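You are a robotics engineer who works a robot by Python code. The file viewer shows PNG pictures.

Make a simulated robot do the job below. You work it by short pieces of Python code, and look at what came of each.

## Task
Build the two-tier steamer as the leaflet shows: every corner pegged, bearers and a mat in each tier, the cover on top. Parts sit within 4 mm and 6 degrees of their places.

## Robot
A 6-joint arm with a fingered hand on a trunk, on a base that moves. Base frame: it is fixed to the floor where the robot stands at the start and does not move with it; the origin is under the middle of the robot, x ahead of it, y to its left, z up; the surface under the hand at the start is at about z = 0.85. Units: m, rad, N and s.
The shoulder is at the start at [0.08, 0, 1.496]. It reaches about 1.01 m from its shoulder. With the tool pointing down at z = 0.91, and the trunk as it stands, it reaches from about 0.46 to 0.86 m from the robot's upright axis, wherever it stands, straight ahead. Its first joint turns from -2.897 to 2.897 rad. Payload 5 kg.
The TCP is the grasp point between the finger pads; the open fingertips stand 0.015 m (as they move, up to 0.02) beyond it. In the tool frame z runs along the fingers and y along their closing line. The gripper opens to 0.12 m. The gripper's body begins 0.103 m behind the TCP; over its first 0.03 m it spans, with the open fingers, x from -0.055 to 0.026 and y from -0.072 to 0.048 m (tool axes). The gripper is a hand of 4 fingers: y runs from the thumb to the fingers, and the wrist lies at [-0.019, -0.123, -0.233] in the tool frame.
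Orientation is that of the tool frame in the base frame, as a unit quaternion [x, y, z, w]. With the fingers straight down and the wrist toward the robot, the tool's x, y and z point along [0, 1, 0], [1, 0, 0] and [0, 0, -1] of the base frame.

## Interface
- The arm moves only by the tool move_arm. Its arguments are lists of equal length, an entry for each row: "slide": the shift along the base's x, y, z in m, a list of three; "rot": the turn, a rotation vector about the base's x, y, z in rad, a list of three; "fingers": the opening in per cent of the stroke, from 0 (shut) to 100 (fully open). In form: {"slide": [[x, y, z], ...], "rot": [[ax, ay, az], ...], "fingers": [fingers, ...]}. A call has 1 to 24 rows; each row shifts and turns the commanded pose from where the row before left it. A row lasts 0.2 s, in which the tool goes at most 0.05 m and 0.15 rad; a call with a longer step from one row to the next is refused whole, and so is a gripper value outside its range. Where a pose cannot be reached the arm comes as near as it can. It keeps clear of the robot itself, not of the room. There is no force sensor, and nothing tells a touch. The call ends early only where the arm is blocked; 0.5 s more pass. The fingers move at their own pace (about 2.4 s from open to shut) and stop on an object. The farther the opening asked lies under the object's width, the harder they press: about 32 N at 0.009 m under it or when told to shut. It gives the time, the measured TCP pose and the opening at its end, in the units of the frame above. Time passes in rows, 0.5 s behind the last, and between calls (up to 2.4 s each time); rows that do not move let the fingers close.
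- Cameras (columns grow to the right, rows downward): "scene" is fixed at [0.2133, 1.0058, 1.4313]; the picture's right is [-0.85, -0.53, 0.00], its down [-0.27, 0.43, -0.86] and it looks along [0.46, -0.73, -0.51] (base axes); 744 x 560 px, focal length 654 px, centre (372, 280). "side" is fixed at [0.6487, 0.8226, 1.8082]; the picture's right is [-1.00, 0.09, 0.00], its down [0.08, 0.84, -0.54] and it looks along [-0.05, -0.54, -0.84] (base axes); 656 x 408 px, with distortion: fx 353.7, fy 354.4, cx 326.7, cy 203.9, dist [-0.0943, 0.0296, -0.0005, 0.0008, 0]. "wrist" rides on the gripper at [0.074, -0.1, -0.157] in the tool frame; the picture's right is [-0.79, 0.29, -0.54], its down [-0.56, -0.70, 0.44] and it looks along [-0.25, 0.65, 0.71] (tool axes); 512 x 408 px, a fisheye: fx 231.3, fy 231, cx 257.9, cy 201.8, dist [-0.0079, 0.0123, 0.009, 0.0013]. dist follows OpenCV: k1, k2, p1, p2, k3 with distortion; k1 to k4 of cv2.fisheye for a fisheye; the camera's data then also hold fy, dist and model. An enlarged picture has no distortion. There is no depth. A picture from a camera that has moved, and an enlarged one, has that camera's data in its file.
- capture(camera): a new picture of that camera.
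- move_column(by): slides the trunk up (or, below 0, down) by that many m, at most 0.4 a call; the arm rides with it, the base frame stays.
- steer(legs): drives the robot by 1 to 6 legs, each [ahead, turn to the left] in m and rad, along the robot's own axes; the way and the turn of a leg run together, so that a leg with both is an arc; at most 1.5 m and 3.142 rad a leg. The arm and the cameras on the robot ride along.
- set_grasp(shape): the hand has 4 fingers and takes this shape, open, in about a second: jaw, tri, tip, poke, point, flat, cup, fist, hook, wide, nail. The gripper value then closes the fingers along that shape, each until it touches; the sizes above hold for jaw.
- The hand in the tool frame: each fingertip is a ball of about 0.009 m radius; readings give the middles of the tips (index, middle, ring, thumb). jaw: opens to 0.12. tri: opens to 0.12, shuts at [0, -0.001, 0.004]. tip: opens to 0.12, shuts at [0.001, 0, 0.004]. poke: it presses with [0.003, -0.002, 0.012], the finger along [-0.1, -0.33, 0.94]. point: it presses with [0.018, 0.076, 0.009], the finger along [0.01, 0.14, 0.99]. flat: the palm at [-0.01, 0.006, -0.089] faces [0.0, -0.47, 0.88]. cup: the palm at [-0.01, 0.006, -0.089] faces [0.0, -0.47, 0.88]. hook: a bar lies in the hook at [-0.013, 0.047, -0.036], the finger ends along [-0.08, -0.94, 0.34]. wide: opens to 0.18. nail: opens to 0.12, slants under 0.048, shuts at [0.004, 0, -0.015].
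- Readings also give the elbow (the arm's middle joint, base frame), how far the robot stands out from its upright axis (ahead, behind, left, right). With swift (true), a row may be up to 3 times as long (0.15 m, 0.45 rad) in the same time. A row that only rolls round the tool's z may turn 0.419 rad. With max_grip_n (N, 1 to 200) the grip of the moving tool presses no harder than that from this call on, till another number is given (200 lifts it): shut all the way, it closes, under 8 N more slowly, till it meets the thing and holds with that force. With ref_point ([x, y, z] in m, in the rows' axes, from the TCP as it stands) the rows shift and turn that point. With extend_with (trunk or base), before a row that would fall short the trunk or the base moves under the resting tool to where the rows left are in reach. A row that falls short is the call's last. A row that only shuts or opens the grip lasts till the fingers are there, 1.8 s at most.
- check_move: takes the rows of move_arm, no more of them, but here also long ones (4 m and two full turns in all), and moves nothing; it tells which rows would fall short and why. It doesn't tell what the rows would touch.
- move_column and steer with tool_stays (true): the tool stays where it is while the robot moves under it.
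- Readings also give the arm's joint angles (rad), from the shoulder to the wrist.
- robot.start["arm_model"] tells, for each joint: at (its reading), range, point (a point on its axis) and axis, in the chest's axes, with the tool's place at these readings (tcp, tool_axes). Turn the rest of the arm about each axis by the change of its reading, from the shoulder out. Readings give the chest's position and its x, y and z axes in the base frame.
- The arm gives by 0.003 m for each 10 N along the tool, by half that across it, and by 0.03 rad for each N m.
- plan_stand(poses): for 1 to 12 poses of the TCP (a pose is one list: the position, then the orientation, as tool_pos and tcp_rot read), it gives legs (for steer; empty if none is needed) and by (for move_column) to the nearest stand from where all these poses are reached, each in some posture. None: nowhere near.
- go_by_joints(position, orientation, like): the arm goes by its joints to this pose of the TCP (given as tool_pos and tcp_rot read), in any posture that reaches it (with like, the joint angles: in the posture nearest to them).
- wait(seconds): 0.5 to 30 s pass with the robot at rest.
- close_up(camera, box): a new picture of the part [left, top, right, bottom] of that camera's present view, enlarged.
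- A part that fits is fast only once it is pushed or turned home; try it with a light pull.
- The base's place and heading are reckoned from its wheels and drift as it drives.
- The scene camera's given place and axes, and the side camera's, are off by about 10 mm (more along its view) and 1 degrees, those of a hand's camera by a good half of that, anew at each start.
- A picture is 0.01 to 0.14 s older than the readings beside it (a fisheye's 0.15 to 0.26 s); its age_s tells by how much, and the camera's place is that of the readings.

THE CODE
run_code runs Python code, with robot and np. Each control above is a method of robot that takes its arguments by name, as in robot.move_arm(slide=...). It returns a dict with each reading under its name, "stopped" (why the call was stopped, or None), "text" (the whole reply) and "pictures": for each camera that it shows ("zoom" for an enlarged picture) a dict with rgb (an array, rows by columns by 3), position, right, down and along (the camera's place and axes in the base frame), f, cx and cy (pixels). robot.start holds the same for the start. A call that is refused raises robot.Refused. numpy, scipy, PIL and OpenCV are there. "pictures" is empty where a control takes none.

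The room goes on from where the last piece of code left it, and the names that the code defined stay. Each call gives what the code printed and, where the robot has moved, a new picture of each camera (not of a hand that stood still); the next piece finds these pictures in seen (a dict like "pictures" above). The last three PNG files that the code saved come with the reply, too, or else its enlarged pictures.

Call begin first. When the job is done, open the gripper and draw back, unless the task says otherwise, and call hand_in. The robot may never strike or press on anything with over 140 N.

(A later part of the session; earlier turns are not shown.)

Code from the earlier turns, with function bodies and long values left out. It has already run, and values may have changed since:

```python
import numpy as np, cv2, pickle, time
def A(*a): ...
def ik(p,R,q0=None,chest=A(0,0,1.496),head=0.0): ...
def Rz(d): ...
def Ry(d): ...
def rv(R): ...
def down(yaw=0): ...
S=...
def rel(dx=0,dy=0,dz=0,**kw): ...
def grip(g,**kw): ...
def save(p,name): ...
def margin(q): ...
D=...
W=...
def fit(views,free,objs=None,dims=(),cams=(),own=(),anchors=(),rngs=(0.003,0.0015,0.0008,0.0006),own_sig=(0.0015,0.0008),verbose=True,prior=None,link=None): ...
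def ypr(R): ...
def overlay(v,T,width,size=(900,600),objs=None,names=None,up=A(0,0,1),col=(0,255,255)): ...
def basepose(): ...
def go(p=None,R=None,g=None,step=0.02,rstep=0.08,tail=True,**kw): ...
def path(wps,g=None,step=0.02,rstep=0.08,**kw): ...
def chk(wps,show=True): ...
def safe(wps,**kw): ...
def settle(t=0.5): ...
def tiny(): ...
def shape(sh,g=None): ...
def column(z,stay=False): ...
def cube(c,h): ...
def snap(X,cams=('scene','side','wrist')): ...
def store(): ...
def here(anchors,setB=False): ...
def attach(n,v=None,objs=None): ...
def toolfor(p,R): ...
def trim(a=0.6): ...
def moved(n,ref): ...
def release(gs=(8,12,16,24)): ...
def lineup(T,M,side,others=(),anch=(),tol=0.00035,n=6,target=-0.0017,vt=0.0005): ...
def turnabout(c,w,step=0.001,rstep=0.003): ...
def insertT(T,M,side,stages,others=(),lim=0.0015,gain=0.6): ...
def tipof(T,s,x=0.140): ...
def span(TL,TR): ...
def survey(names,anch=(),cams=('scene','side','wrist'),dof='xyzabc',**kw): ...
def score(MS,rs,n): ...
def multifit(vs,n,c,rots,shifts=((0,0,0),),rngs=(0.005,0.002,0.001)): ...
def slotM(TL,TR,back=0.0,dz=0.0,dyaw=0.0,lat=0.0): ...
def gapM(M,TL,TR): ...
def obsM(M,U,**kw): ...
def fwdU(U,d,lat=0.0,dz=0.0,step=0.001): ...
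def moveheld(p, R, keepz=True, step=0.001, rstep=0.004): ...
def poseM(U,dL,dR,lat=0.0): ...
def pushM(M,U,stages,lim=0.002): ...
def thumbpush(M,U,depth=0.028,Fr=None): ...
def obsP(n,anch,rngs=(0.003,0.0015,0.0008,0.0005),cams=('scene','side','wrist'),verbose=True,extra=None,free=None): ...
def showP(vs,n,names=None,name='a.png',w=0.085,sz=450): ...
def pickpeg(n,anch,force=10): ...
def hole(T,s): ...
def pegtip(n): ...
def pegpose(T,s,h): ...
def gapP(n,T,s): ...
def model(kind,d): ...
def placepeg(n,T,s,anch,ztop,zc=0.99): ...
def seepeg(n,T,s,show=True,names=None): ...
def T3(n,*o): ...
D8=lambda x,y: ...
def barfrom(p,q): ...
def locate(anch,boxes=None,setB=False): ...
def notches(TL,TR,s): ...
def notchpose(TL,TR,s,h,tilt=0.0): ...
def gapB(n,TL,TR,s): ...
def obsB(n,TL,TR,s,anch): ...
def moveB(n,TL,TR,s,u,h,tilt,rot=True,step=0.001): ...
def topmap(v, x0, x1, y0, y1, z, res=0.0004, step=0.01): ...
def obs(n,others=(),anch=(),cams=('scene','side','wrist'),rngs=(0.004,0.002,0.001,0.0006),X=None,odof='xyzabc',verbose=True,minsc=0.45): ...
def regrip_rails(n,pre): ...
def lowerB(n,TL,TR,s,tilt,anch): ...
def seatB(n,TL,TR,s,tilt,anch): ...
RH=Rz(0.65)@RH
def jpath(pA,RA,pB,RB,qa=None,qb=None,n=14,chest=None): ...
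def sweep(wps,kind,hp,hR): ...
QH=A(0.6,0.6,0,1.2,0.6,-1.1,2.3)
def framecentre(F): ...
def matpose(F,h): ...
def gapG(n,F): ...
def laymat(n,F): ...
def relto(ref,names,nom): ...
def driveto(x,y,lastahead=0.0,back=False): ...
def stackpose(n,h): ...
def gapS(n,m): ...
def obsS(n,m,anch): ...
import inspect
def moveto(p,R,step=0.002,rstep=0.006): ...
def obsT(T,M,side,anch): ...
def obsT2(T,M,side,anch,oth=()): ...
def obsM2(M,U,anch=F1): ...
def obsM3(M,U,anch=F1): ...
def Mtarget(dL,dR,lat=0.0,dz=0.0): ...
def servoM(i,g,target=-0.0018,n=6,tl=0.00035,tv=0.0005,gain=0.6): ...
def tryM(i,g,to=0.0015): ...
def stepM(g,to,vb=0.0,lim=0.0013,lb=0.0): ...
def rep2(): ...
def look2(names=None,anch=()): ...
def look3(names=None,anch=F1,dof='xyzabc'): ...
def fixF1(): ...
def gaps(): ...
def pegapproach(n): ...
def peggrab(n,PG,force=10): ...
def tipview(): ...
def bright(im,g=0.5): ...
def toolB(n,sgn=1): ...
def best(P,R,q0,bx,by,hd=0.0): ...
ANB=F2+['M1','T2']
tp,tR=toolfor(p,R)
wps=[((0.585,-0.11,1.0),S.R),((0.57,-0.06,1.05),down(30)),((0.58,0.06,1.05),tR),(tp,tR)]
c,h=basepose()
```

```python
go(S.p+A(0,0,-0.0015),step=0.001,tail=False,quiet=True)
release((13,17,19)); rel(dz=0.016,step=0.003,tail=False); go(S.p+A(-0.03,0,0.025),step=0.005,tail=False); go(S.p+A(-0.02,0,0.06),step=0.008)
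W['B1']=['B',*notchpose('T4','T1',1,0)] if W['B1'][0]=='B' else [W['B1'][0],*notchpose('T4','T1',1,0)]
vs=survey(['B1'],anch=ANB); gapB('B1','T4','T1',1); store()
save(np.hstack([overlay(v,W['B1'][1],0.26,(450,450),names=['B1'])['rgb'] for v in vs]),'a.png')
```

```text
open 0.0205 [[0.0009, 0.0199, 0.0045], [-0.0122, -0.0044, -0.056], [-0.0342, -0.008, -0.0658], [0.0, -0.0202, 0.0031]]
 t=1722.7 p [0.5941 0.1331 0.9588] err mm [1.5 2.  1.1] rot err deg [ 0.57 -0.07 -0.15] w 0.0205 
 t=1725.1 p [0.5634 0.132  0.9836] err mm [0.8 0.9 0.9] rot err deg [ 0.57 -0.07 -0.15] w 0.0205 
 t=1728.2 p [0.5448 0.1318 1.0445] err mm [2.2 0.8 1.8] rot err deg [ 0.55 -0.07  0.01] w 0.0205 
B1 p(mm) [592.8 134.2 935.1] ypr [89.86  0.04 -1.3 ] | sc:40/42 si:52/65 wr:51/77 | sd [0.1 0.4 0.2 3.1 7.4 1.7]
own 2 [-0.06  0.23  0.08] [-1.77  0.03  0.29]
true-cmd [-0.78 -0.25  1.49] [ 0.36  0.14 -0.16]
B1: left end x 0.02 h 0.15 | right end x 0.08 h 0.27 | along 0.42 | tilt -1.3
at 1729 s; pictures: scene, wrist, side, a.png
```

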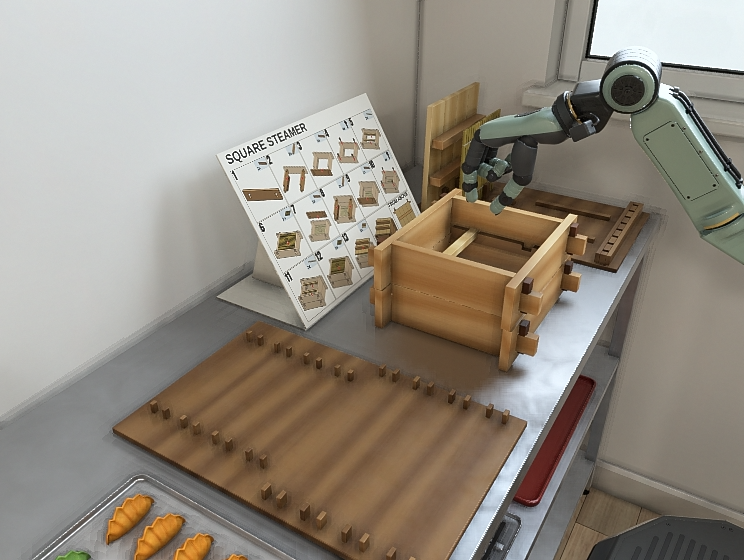

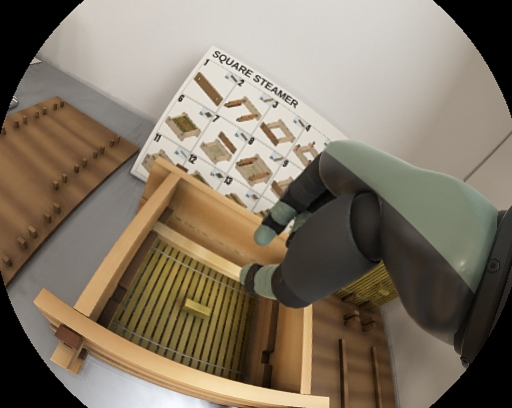

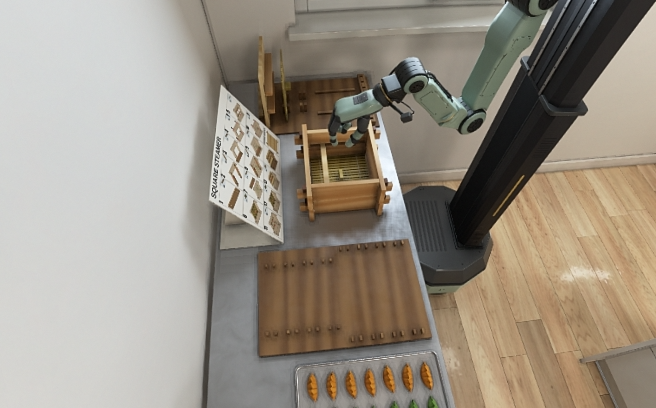

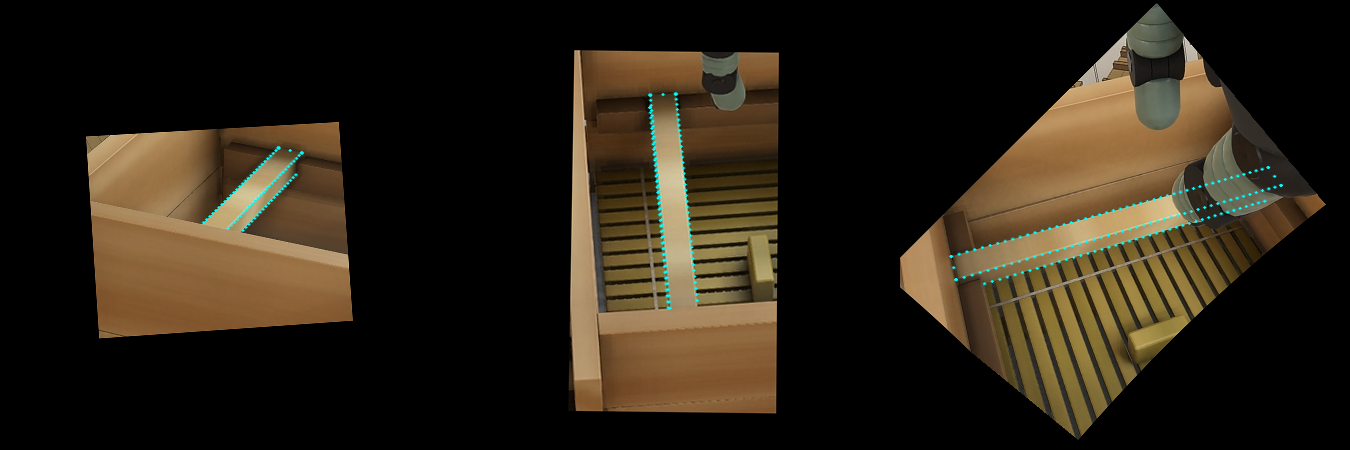

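```python
c,h=basepose(); print(c,h)
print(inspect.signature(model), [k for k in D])
hpC=A(0,0,0.019); hRC=RH.T@W['C'][2]
for zc in (1.50,1.555):
  for pA,pB in (((0.60,0.0,1.16),(0.60,-0.10,1.16)),((0.62,0.05,1.17),(0.62,-0.08,1.17)),((0.62,-0.08,1.15),(0.62,-0.12,1.15)),((0.64,0.10,1.17),(0.64,0.0,1.17))):
    print(zc,pA,pB)
    wp=jpath(pA,down(0),pB,RH,qa=A(0,0.3,0,1.4,0,-1.3,0),qb=QH,chest=zc)
    X=sweep(wp,'C',hpC,hRC)
```

```text
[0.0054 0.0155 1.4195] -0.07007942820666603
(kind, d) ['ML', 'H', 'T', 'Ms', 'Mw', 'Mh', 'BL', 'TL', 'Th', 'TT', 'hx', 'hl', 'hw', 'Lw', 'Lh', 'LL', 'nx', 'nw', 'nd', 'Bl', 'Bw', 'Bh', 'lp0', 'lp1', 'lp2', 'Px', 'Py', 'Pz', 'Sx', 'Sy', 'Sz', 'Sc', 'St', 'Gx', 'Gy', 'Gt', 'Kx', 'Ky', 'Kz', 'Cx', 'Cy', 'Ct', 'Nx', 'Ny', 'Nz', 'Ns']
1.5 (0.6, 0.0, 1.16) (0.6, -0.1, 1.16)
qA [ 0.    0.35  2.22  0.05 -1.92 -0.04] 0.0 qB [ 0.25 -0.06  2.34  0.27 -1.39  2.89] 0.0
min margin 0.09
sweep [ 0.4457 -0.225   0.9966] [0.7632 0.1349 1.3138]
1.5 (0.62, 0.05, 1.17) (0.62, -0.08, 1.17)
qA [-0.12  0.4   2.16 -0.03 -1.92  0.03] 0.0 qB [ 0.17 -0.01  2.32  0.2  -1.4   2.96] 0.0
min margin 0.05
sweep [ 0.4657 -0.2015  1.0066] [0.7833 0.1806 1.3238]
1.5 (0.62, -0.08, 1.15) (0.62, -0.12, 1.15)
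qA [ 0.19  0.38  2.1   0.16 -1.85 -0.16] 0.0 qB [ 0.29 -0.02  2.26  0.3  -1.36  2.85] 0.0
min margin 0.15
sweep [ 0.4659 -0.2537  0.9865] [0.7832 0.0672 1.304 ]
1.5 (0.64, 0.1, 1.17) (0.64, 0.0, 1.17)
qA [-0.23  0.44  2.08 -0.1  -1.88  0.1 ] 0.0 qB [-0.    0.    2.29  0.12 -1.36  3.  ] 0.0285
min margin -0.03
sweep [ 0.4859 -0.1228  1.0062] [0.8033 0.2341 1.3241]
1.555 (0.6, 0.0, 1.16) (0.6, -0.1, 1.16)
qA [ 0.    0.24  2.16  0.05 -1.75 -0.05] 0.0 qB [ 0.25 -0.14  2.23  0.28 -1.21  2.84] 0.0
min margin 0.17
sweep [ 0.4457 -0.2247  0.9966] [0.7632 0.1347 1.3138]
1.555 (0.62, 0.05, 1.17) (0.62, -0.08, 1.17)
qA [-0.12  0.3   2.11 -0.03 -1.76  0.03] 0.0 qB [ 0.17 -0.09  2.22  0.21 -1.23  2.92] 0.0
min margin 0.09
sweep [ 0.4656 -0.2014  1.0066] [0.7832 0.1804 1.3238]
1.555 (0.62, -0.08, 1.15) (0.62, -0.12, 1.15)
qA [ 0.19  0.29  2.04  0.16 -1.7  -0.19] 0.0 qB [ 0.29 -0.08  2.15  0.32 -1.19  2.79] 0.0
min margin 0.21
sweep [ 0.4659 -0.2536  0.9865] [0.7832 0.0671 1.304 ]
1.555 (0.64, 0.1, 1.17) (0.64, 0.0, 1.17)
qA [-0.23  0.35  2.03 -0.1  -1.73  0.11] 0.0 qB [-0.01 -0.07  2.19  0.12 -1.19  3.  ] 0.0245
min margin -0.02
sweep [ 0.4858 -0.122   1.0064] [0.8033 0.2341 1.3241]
at 1729 s; pictures: none, as the robot has not moved
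```

```python
pA=(0.60,-0.04,1.175); pB=(0.59,-0.14,1.165)
WP=jpath(pA,down(0),pB,RH,qa=A(0,0.3,0,1.4,0,-1.3,0),qb=QH,chest=1.555,n=18)
def boxd(X,lo,hi): return np.linalg.norm(np.maximum(0,np.maximum(A(*lo)-X,X-A(*hi))),axis=1).min()
def plate(wps,half,off):
    g=np.linspace(-half,half,13); P=np.array([[a,b,off] for a in g for b in g]); return np.concatenate([P@R.T+p for p,R in wps])
OB={'steamer':((0.40,-0.01,0.85),(0.685,0.275,0.99)),'cover':((0.746,-0.362,0.85),(0.79,-0.128,1.092)),'sill':((0,-0.5,1.04),(0.69,-0.38,1.09)),'wall':((0,-0.6,0.8),(1,-0.43,2))}
for nm,half,off in (('mat',0.094,0.021),('cover',0.116,0.025)):
    X=plate(WP,half,off); print(nm,{k:round(boxd(X,*b),3) for k,b in OB.items()},'leaflet %.3f'%np.min(np.where((X[:,1]>-0.08)&(X[:,2]<1.12),0.74+0.6*(X[:,2]-0.85)-X[:,0],9)))
safe([((0.56,0.08,1.10),down(0))]); column(1.555,stay=True); shape('tri',22)
safe([WP[0]]); print(chk(WP[1:]))
```

```text
qA [ 0.11  0.28  2.16  0.11 -1.8  -0.12] 0.0 qB [ 0.39 -0.12  2.23  0.39 -1.26  2.72] 0.0
min margin 0.21
mat {'steamer': np.float64(0.079), 'cover': np.float64(0.081), 'sill': np.float64(0.143), 'wall': np.float64(0.192)} leaflet 0.262
cover {'steamer': np.float64(0.049), 'cover': np.float64(0.065), 'sill': np.float64(0.117), 'wall': np.float64(0.167)} leaflet 0.245
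 t=1731.5 p [0.5631 0.0828 1.0978] err mm [ 3.1  2.8 -2.2] rot err deg [-0.09 -0.73  0.18] w 0.0205 
column 1.419 t=1732.0 p [0.5632 0.0828 1.0977] err mm [ 3.2  2.8 -2.3] rot err deg [-0.09 -0.73  0.18] w 0.0205 
tri 0.025
would fall short: row 1 (row 1: joint 5 at its end (1 is at the shoulder); short by 0.136 m and 0.0 rad; the last pose is in reach with the trunk moved by 0.1 m; with extend_with the robot looks for a place from which the rows are in reach)
Traceback (most recent call last):
  File "code196", line 10, in <module>
    safe([WP[0]]); print(chk(WP[1:]))
    ~~~~^^^^^^^^^
RuntimeError: not in reach
at 1736 s; pictures: scene, wrist, side
```

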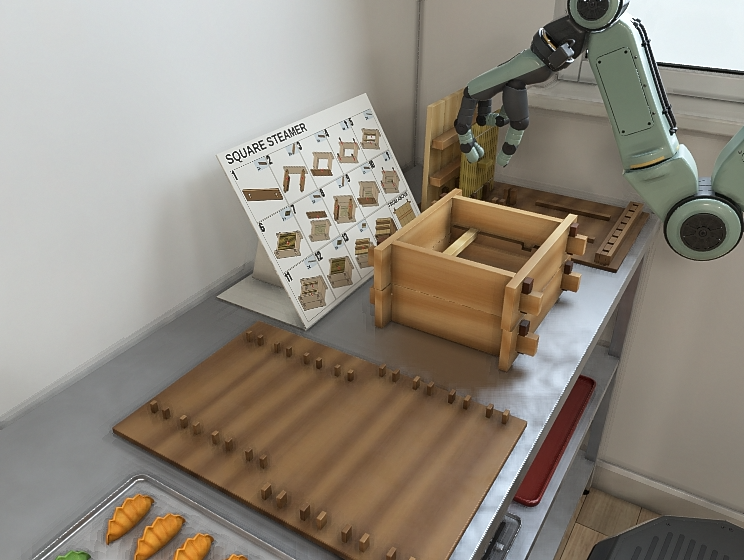

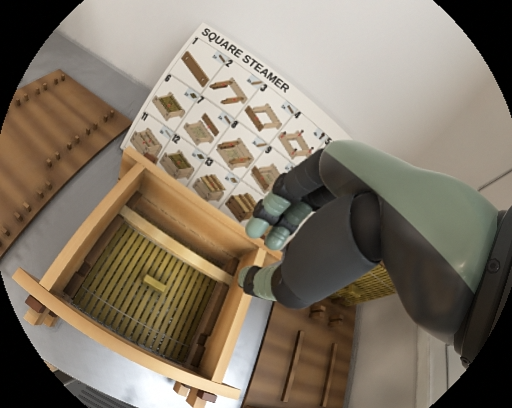

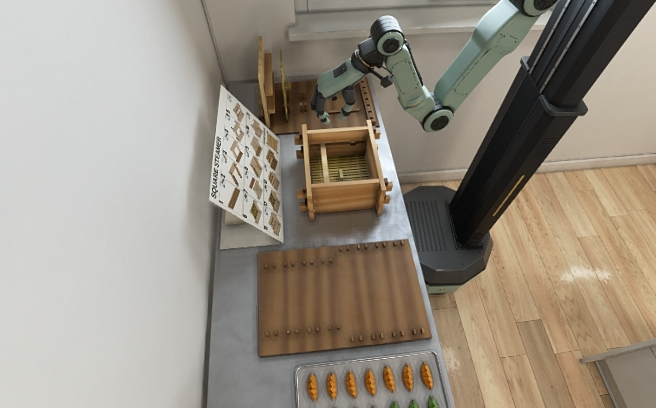

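```python
print(S.last['text'][:300])
column(1.553,stay=False); print(S.p,basepose())
safe([WP[0]]); print(chk(WP[1:]))
```

```text
clock: 1735.9
tool_pos: [0.567, 0.0989, 1.0977]
tcp_rot: [0.699, 0.715, 0.004, 0.005]
grip_width: 0.025
shape: tri
fingertips: [[0.0114, 0.0216, 0.005], [-0.0104, 0.0233, 0.0051], [-0.0342, -0.008, -0.0658], [0.0002, -0.023, 0.004]]
joint angles: [-0.223, 0.319, 0.0, 2.342, -0.101, -2.004, 0.073]
el
column 1.553 t=1738.1 p [0.5631 0.0823 1.2296] err mm [ 3.1  2.3 -3.9] rot err deg [-0.17 -0.65  0.18] w 0.025 
[0.56   0.08   1.2335] (array([0.0055, 0.0146, 1.5527]), -0.07007942820666603)
 t=1741.4 p [ 0.6015 -0.0377  1.1713] err mm [ 1.5  2.3 -3.7] rot err deg [-0.09 -0.73  0.18] w 0.025 
every row is in reach
True
at 1741 s; pictures: scene, wrist, side
```

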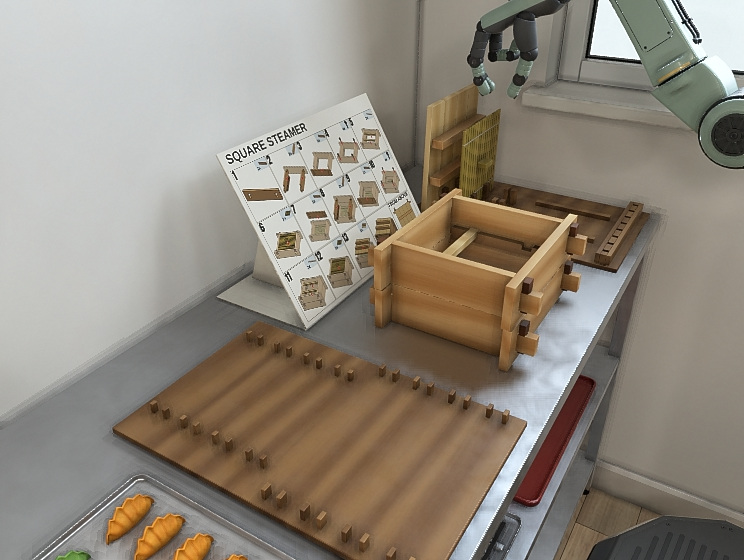

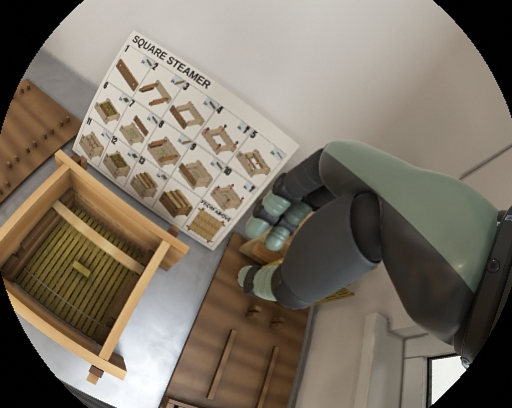

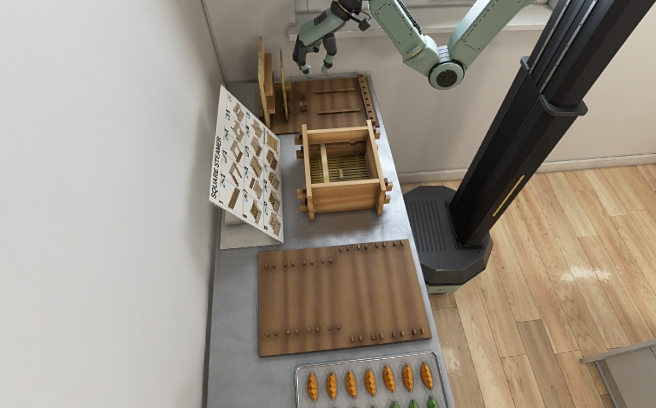

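```python
Xp=cube(A(0.66,-0.245,0.88),(0.08,0.06,0.03))
vp=snap(Xp,('scene','side','wrist'))
fit([vp[2]],{},anchors=['G2','C','T1','M3','M4','blk'],own=[0],own_sig=(0.004,0.003),verbose=False)
ims=[]
for z in (0.894,0.899):
    ims.append(np.hstack([topmap(v,0.61,0.73,-0.31,-0.19,z,res=0.0003,step=0.01) for v in vp]))
save(bright(np.vstack(ims),0.6),'a.png')
```

```text
at 1742 s; pictures: scene, wrist, side, a.png
```

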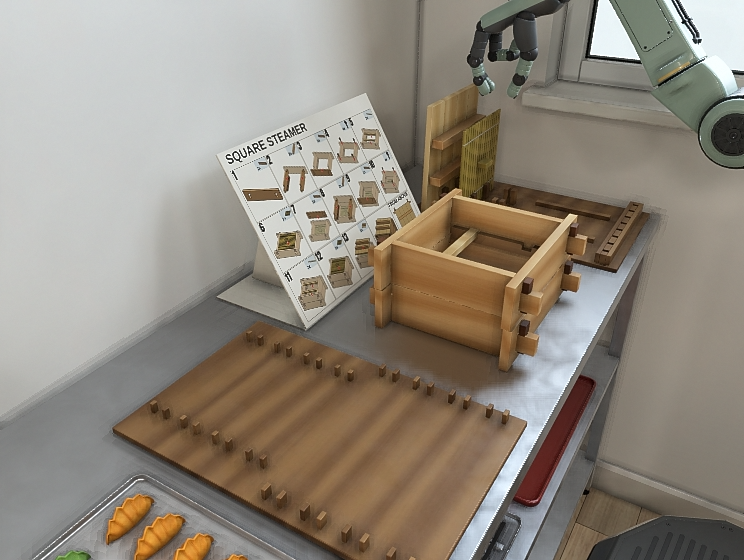

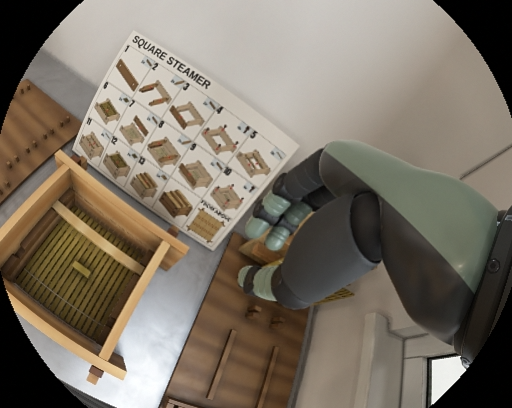

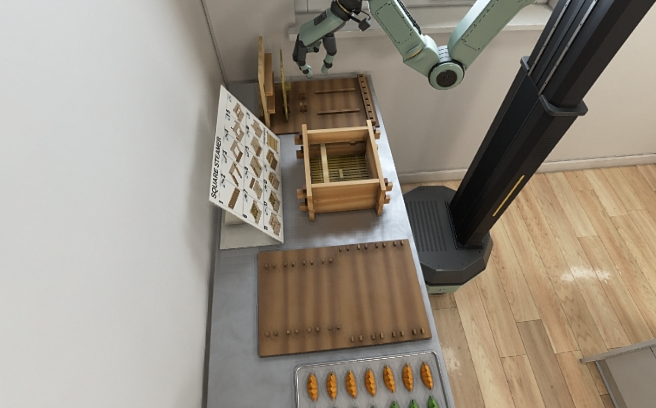

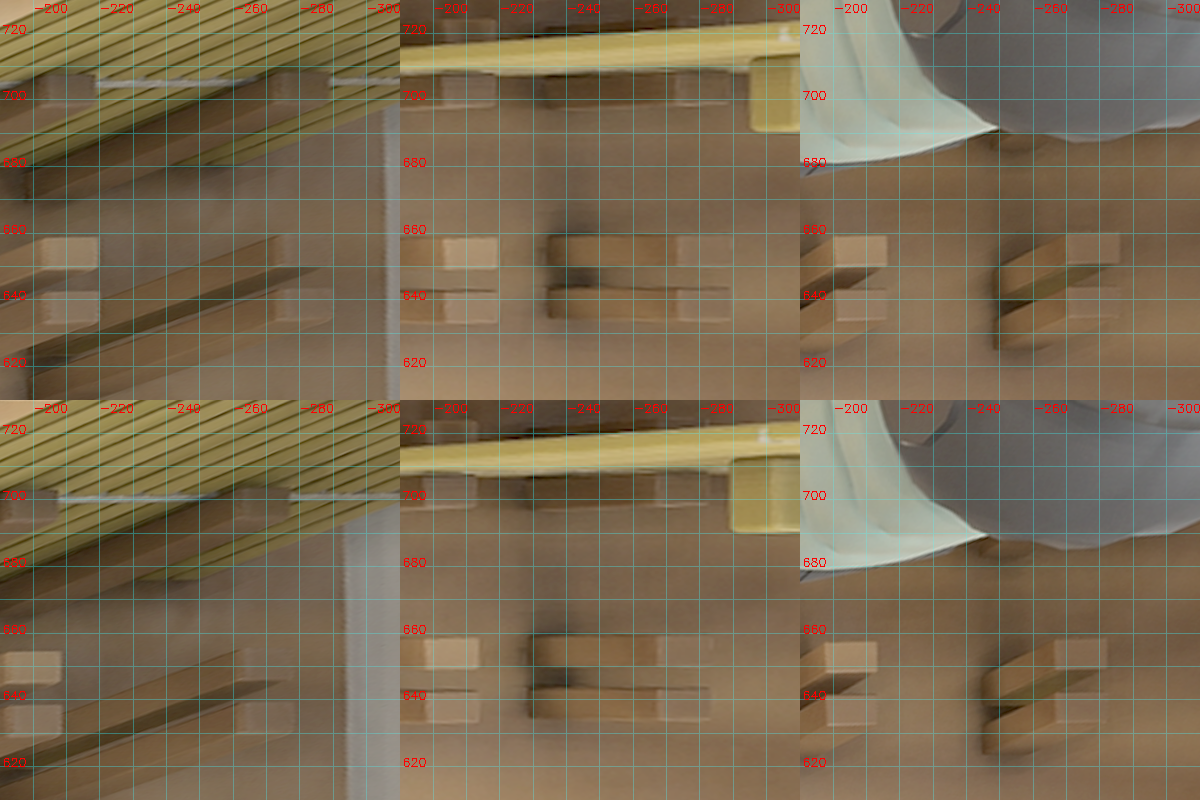

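```python
path(WP[1:],step=0.02,rstep=0.08)
print(np.round(S.last['joint angles'],2))
RG=Ry(6)@RH; print(RG[:,2])
PG=W['G2'][1]+W['G2'][2][:,2]*0.0187; print(PG)
wps=[((0.60,-0.22,1.03),RG),(PG+A(-0.055,0,0.012),RG)]
print(chk(wps+[(PG,RG),(PG+A(0,0,0.046),RG)]))
safe(wps,step=0.015)
vs=survey(['G2'],anch=['C'])
save(np.hstack([overlay(v,W['G2'][1],0.3,(450,450),names=['G2'])['rgb'] for v in vs]),'a.png')
```

```text
t=1755.0 p [ 0.5952 -0.1403  1.1618] err mm [ 5.2 -0.3 -3.2] rot err deg [-0.23  0.69  0.07] w 0.025 
[ 0.37 -0.1   0.    2.22  0.37 -1.28  2.74]
[ 0.9945  0.0113 -0.1045]
[ 0.6929 -0.2462  0.9533]
every row is in reach
True
 t=1759.9 p [ 0.643  -0.2459  0.9621] err mm [ 5.1  0.2 -3.2] rot err deg [-0.03  0.59  0.02] w 0.025 
G2 p(mm) [ 711.8 -246.5  953.2] ypr [ 126.11  -89.96 -125.5 ] | sc:127/150 si:104/177 wr:91/149 | sd [0.1 0.2 0.1 1.5 0.8 0.7]
own 2 [-0.09  0.02 -0.04] [-1.38 -1.43 -0.03]
true-cmd [ 3.19 -1.   -3.78] [-0.11  0.48  0.01]
at 1760 s; pictures: scene, wrist, side, a.png
```

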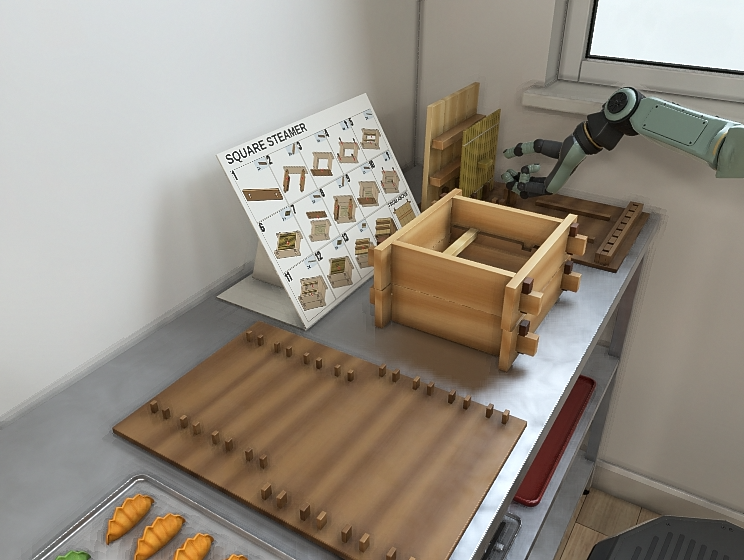

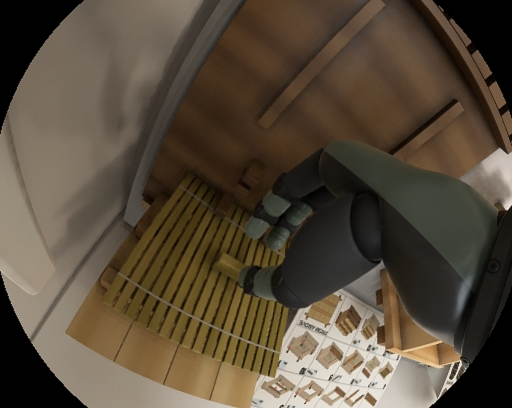

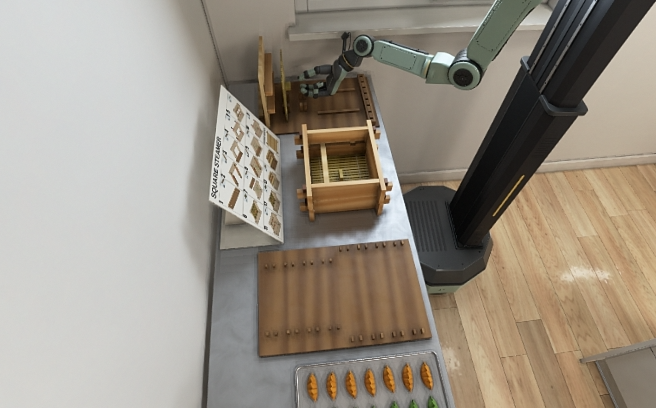

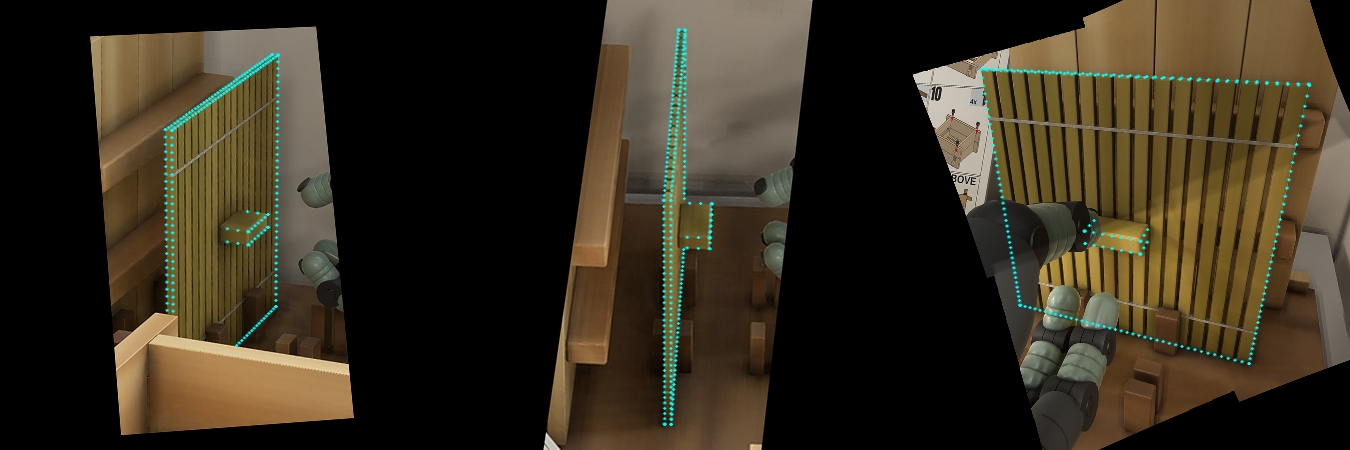

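```python
PG=W['G2'][1]+W['G2'][2][:,2]*0.0197+A(0,0,0.0005)
go(PG+A(-0.012,0,0.001),RG,step=0.004); here(['G2','C'])
go(PG,RG,step=0.002); here(['G2','C']); print('true',S.p-PG)
if np.abs(S.p-PG).max()>0.0012: go(PG,RG,step=0.001,tail=False)
grip(0,max_grip_n=20,quiet=True); r=settle(); print(r['grip_width'],r['fingertips']); attach('G2')
rel(dz=0.020,step=0.002,tail=False); 
vs=obs('G2',anch=['C'],minsc=0.3)
tiny()
```

```text
t=1763.4 p [ 0.6836 -0.2453  0.9557] err mm [3.4 1.3 1. ] rot err deg [-0.04  0.48 -0.1 ] w 0.025 
true-cmd [ 0.92  0.73 -0.59] [-0.16  0.53  0.02]
 t=1765.7 p [ 0.6937 -0.2457  0.9529] err mm [ 1.6  0.9 -0.8] rot err deg [-0.03 -0.55  0.02] w 0.025 
true-cmd [-0.93 -0.49 -1.1 ] [-0.01 -0.8   0.08]
true [-0.0009 -0.0005 -0.0011]
0.0048 [[0.0118, 0.0109, 0.006], [-0.0125, 0.0118, 0.0034], [-0.033, -0.0066, -0.0748], [0.0004, -0.014, 0.0039]]
 t=1770.4 p [ 0.6936 -0.2469  0.9743] err mm [2.4 0.2 1.7] rot err deg [ 0.04  0.19 -0.01] w 0.0048 
G2 p(mm) [ 713.3 -247.6  974. ] ypr [ 66.86 -86.86 -66.23] | sc:102/128 si:80/147 wr:91/147 | sd [0.1 0.2 0.1 1.4 0.8 0.8]
own 2 [-0.05  0.02 -0.01] [-0.5  -1.63 -0.28]
G2 in tool [-0.3 -2.1 21. ], rot [ 4.12  0.14 -2.89] | true-cmd [ 1.06 -0.99  1.29] [-0.03  0.19 -0.09]
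at 1771 s; pictures: scene, wrist, side, t.png
```

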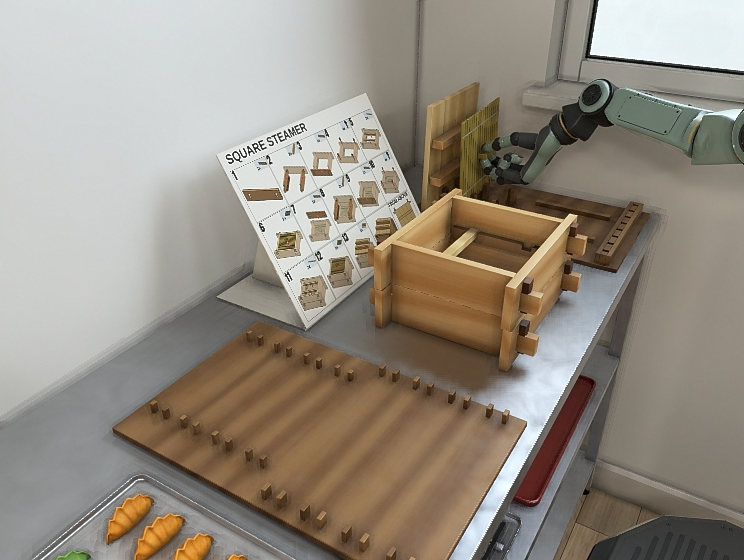

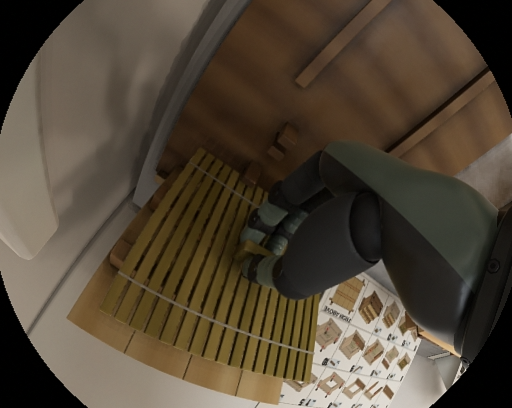

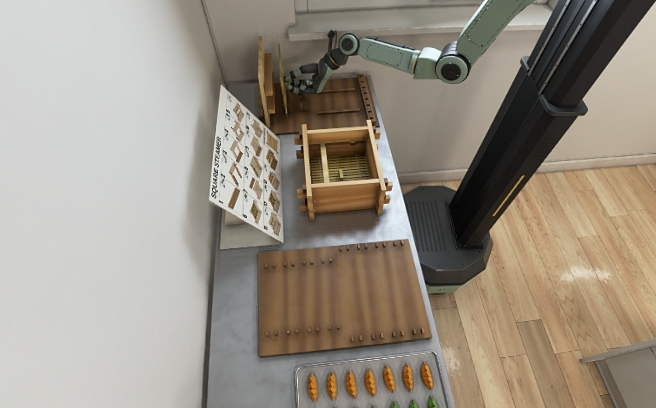

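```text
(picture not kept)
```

```python
rel(dz=0.032,step=0.003)
wps=[((0.665,-0.225,1.04),RG),((0.61,-0.16,1.12),RH),WP[-1]]
assert chk(wps+WP[::-1][1:])
safe(wps,step=0.01,rstep=0.04)
vs=obs('G2',anch=['C','T1','M3'],minsc=0.25)
path(WP[::-1][1:],step=0.012,rstep=0.05)
print(np.round(S.last['joint angles'],2),S.last['grip_width']); tiny()
```

```text
t=1773.6 p [ 0.692  -0.2457  1.006 ] err mm [0.8 1.5 1.4] rot err deg [ 0.15  0.18 -0.13] w 0.005 
every row is in reach
 t=1780.1 p [ 0.59   -0.1394  1.1665] err mm [-0.   0.6  1.5] rot err deg [-0.23  0.23  0.07] w 0.0043 
G2 p(mm) [ 611.1 -139.1 1168.4] ypr [ 127.42  -85.71 -126.09] | sc:115/151 si:110/142 wr:90/140 | sd [0.1 0.2 0.1 1.1 0.6 0.6]
own 2 [-0.09  0.14  0.07] [0.13 0.06 0.61]
G2 in tool [-0.6 -2.3 21.2], rot [ 2.86 -0.52 -3.19] | true-cmd [-0.11 -0.01  1.27] [-0.27  0.32  0.14]
 t=1797.5 p [ 0.6025 -0.0391  1.174 ] err mm [ 2.5  0.9 -1. ] rot err deg [-0.08 -0.4  -0.14] w 0.004 
[ 0.1   0.28  0.    2.16  0.1  -1.8  -0.11] 0.004
at 1797 s; pictures: scene, wrist, side, t.png
```

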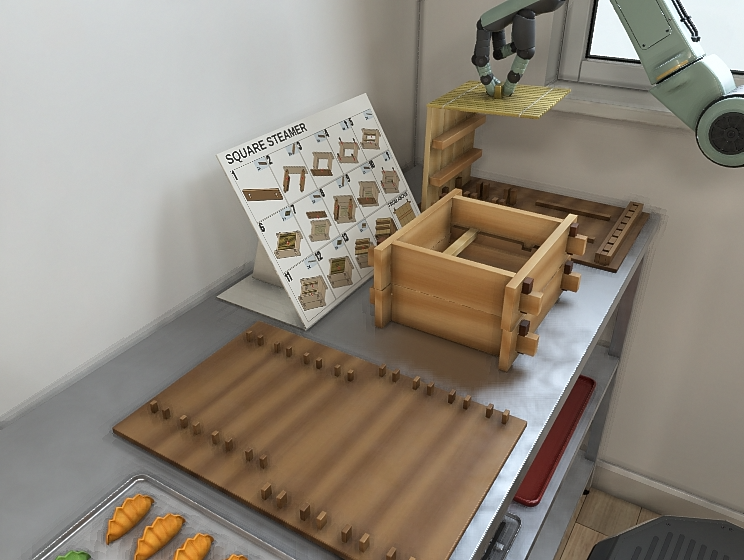

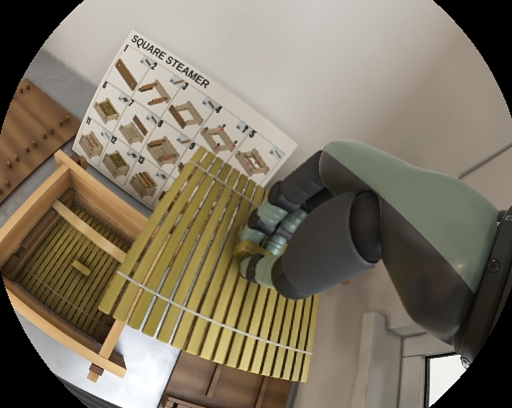

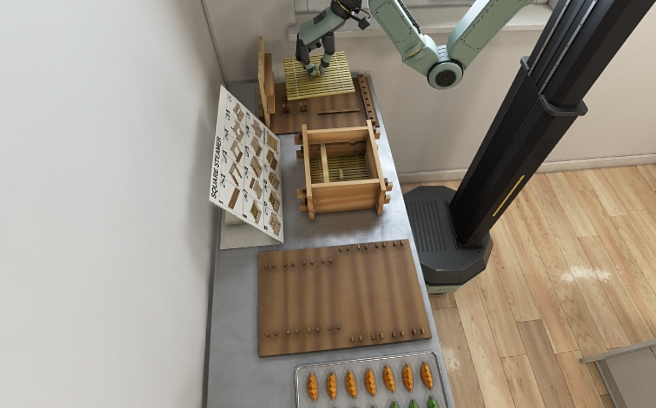

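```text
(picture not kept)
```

```python
def flatpose(n,x,y,z,yaw=0.6):
    cur=S.R@S.held[2]; best=None
    for k in range(4):
        R=Rz(yaw+90*k); d=np.linalg.norm(rv(R@cur.T))
        if best is None or d<best[0]: best=(d,R)
    return A(x,y,z),best[1]
tp,tR=toolfor(*flatpose('G2',0.47,0.512,0.8614+0.035)); print(tp,ypr(tR))
wps=[((0.57,0.20,1.10),tR),((0.48,0.50,1.06),tR),(tp,tR)]
assert chk(wps+[(tp-A(0,0,0.035),tR)])
safe(wps,step=0.015)
vs=obs('G2',anch=['T4','T2','M4','M2','M3'],minsc=0.3); print(W['G2'][2][:,2]); tiny()
```

```text
[0.4712 0.5123 0.9177] [ 87.4214  -0.5981 177.1519]
every row is in reach
 t=1809.7 p [0.4719 0.5154 0.9182] err mm [0.7 3.1 0.5] rot err deg [-0.08 -0.22  0.1 ] w 0.0042 
G2 p(mm) [468.8 514.8 896.8] ypr [178.83  -1.07   0.92] | sc:116/161 si:71/143 wr:91/149 | sd [0.1 0.1 0.2 1.3 1.5 1. ]
own 2 [ 0.03 -0.03  0.02] [-0.93 -0.33 -0.59]
G2 in tool [-1.1 -2.2 21.1], rot [ 4.07 -1.43 -1.47] | true-cmd [-1.31  3.44  0.35] [-0.07 -0.15 -0.02]
[0.019  0.0157 0.9997]
at 1810 s; pictures: scene, wrist, side, t.png
```

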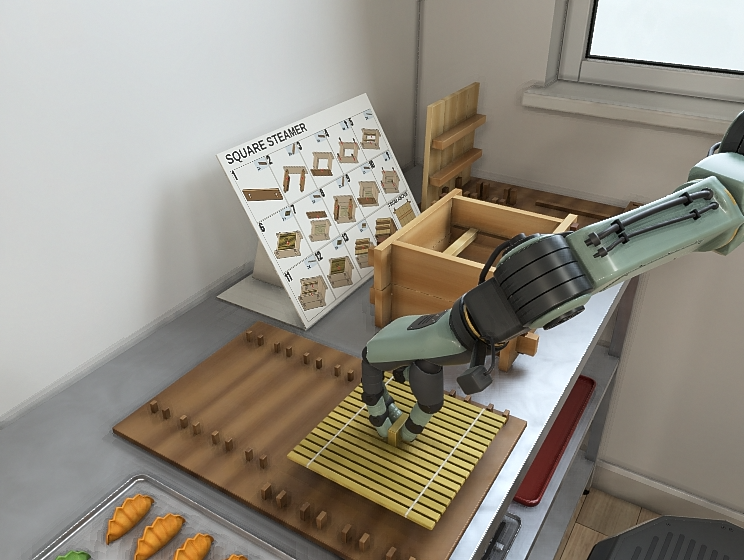

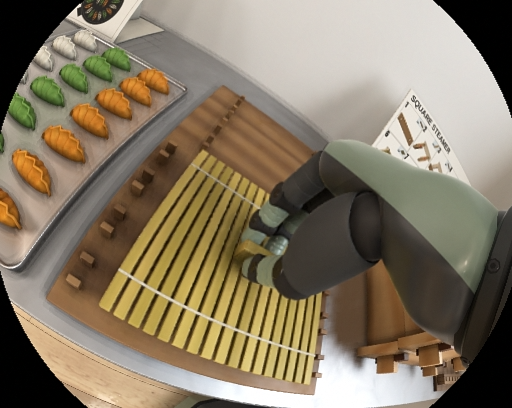

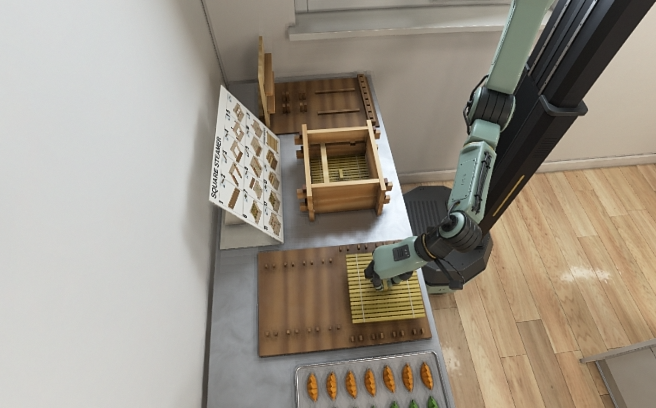

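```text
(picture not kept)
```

```python
trim(1.0); AR=['T4','T2','M4','M2','M3']
go(*toolfor(*flatpose('G2',0.47,0.512,0.8614+0.004)),step=0.003,rstep=0.005)
vs=obs('G2',anch=AR,minsc=0.3); 
go(S.p+A(0,0,0.8614-W['G2'][1][2]-0.0003),step=0.001,tail=False)
release((8,13,22)); rel(dz=0.02,step=0.003,tail=False); rel(dz=0.07,step=0.01)
vs=survey(['G2'],anch=AR); store(); tiny()
```

```text
t=1813.1 p [0.4734 0.5125 0.8874] err mm [ 2.6 -0.1  0.7] rot err deg [-0.02  0.32 -0.25] w 0.0039 
G2 p(mm) [471.2 511.7 865.6] ypr [-178.13   -0.61   -0.02] | sc:118/169 si:91/146 wr:93/150 | sd [0.1 0.1 0.2 1.3 1.6 0.9]
own 2 [-0.02 -0.01 -0.02] [-1.39 -1.16 -0.2 ]
G2 in tool [-1.5 -2.2 21.2], rot [ 4.47 -1.43 -3.01] | true-cmd [1.27 0.01 0.31] [ 0.05  0.22 -0.28]
 t=1815.1 p [0.4737 0.5131 0.883 ] err mm [2.9 0.5 0.9] rot err deg [-0.02  0.16 -0.33] w 0.0045 
open 0.0269 [[0.0107, 0.0221, 0.0052], [-0.0115, 0.0225, 0.0052], [-0.0325, -0.0084, -0.0657], [-0.0005, -0.0232, 0.0029]]
 t=1820.0 p [0.4731 0.5119 0.9042] err mm [ 2.4 -0.7  2.1] rot err deg [ 0.07  0.24 -0.32] w 0.0269 
 t=1822.7 p [0.4725 0.5133 0.9724] err mm [1.7 0.7 0.3] rot err deg [ 0.07  0.24 -0.32] w 0.0269 
G2 p(mm) [470.8 512.3 861.4] ypr [-178.13   -0.07   -0.12] | sc:111/174 si:101/155 wr:132/174 | sd [0.1 0.1 0.2 1.2 1.7 1. ]
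own 2 [ 0.05  0.02 -0.09] [-0.8   1.01 -0.54]
true-cmd [ 0.9  -0.44 -0.56] [ 0.02  0.23 -0.36]
at 1823 s; pictures: scene, wrist, side, t.png
```

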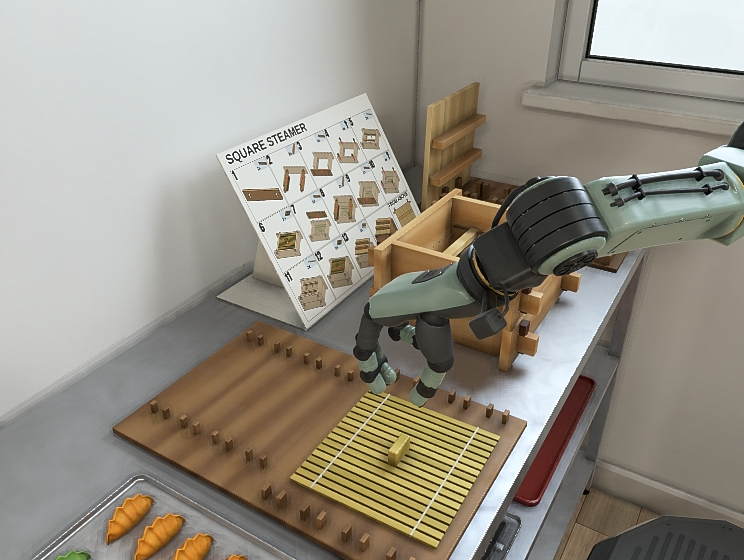

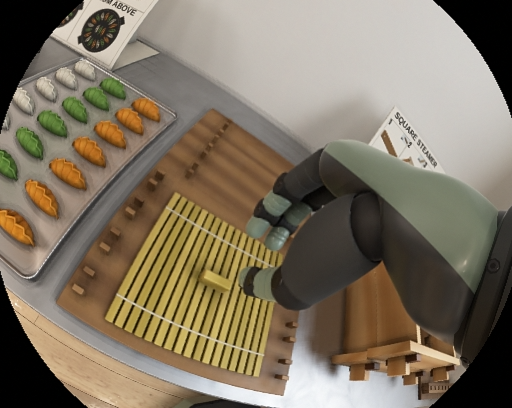

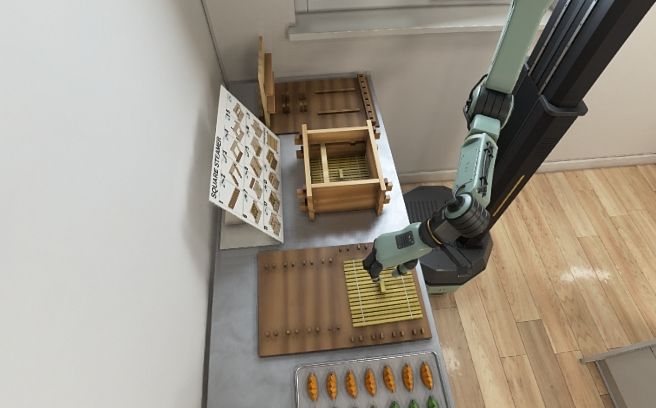

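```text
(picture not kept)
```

```python
safe([((0.49,0.45,1.07),down(0)),((0.58,0.15,1.13),down(0)),WP[0]])
path(WP[1:],step=0.02,rstep=0.08)
grip(96,quiet=True); r=settle(); print(r['grip_width'],r['fingertips'])
def toolC(depth=0.0212):
    k,p,R=W['C']; z=-R[:,2]; x=R[:,1]*np.sign(R[:,1]@RH[:,0]) if abs(R[2,1])<0.5 else R[:,0]*np.sign(R[:,0]@RH[:,0])
    return p-depth*z,np.c_[x,np.cross(z,x),z]
PG,RG=toolC(); print(PG,RG)
wps=[((0.62,-0.225,1.06),RG),(PG+A(-0.065,0,0.02),RG)]
assert chk(wps+[(PG,RG),(PG+A(0,0,0.046),RG)])
safe(wps,step=0.015)
vs=survey(['C'])
save(np.hstack([overlay(v,W['C'][1],0.36,(500,500),names=['C'])['rgb'] for v in vs]),'a.png')
```

```text
t=1831.8 p [ 0.6026 -0.0383  1.1747] err mm [ 2.6  1.7 -0.3] rot err deg [-0.01 -0.65  0.18] w 0.0269 
 t=1844.9 p [ 0.5943 -0.1417  1.1669] err mm [ 4.3 -1.7  1.9] rot err deg [-0.17  0.29  0.13] w 0.0269 
0.1159 [[0.0107, 0.0639, 0.0053], [-0.0111, 0.0661, 0.0051], [-0.0325, -0.0084, -0.0657], [-0.0008, -0.0681, 0.0028]]
[ 0.7595 -0.2455  0.975 ] [[ 0.0111  0.0213  0.9997]
 [-0.9999 -0.0016  0.0112]
 [ 0.0018 -0.9998  0.0213]]
every row is in reach
 t=1852.3 p [ 0.6985 -0.2465  0.9948] err mm [ 4.  -1.  -0.2] rot err deg [-0.14  0.42 -0.27] w 0.1159 
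C p(mm) [ 780.7 -245.6  975.4] ypr [ 176.51  -88.69 -175.88] | sc:228/296 si:213/289 wr:177/272 | sd [0.1 0.2 0.1 0.8 0.6 0.6]
own 2 [-0.11  0.14  0.12] [-0.95 -0.81  0.14]
true-cmd [ 2.4  -2.11 -0.24] [-0.21  0.55  0.07]
at 1853 s; pictures: scene, wrist, side, a.png
```

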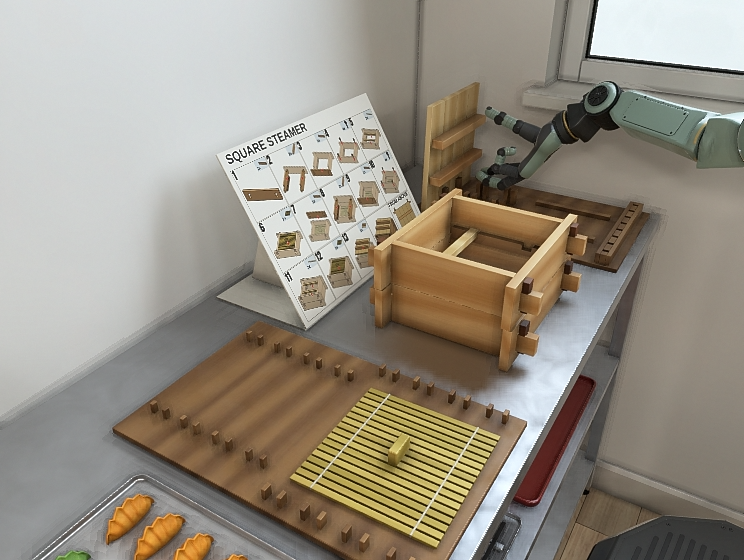

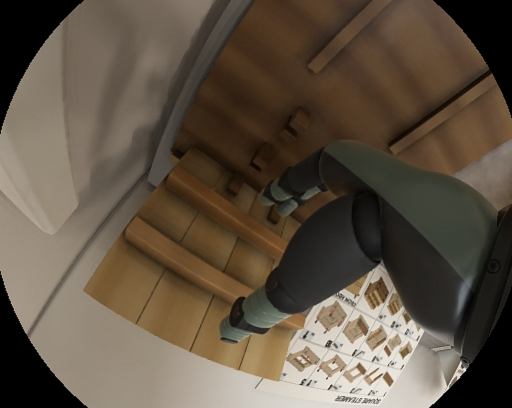

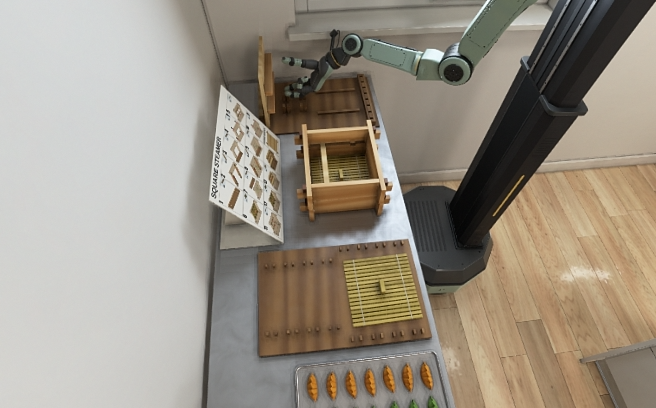

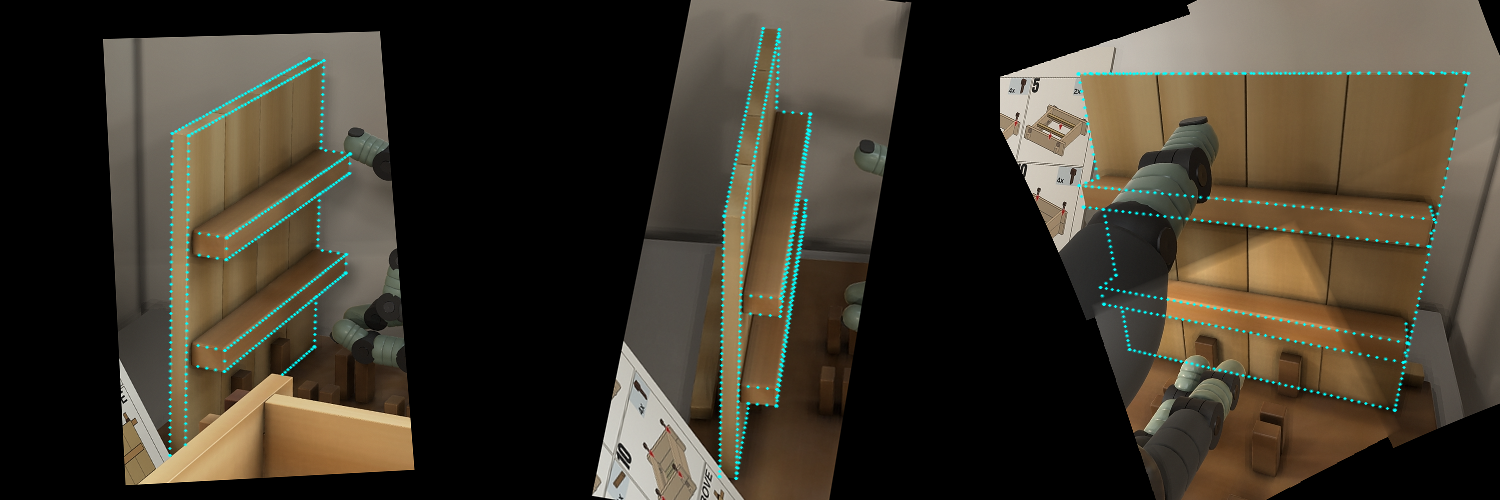

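```python
grip(93,quiet=True); PG,RG=toolC(); PG=PG+A(0,-0.0005,0.001)
go(PG+A(-0.032,0,0.001),RG,step=0.004); here(['C'])
go(PG+A(-0.008,0,0.0),RG,step=0.003); here(['C']); print(S.p-PG)
go(PG,RG,step=0.001); vs=survey(['C']); print(S.p-PG,S.last['grip_width'])
save(np.hstack([overlay(v,A(0.75,-0.245,0.96),0.2,(500,500),names=[])['rgb'] for v in vs]),'a.png')
```

```text
t=1856.3 p [ 0.7282 -0.2463  0.9776] err mm [0.7 0.  0.7] rot err deg [ 0.13 -0.01  0.15] w 0.1108 
true-cmd [-0.27  0.07  1.  ] [0.03 0.2  0.05]
 t=1859.4 p [ 0.7523 -0.2446  0.9763] err mm [0.7 1.7 0.4] rot err deg [-0.27 -0.18  0.08] w 0.1108 
true-cmd [ 0.05 -0.16 -0.86] [-0.39 -0.09 -0.01]
[-0.0079 -0.0002 -0.0009]
 t=1861.6 p [ 0.7606 -0.2458  0.9758] err mm [ 1.   0.5 -0.1] rot err deg [ 0.47 -0.36 -0.08] w 0.1108 
C p(mm) [ 781.  -245.7  975.3] ypr [ 174.3   -88.75 -173.65] | sc:183/252 si:202/279 wr:145/242 | sd [0.1 0.2 0.1 0.8 0.7 0.7]
own 2 [-0.12  0.11  0.01] [-1.22 -1.43  0.75]
true-cmd [-0.7  -0.99 -0.65] [ 0.28 -0.25  0.08]
[-0.0007 -0.001  -0.0006] 0.1107
at 1862 s; pictures: scene, wrist, side, a.png
```

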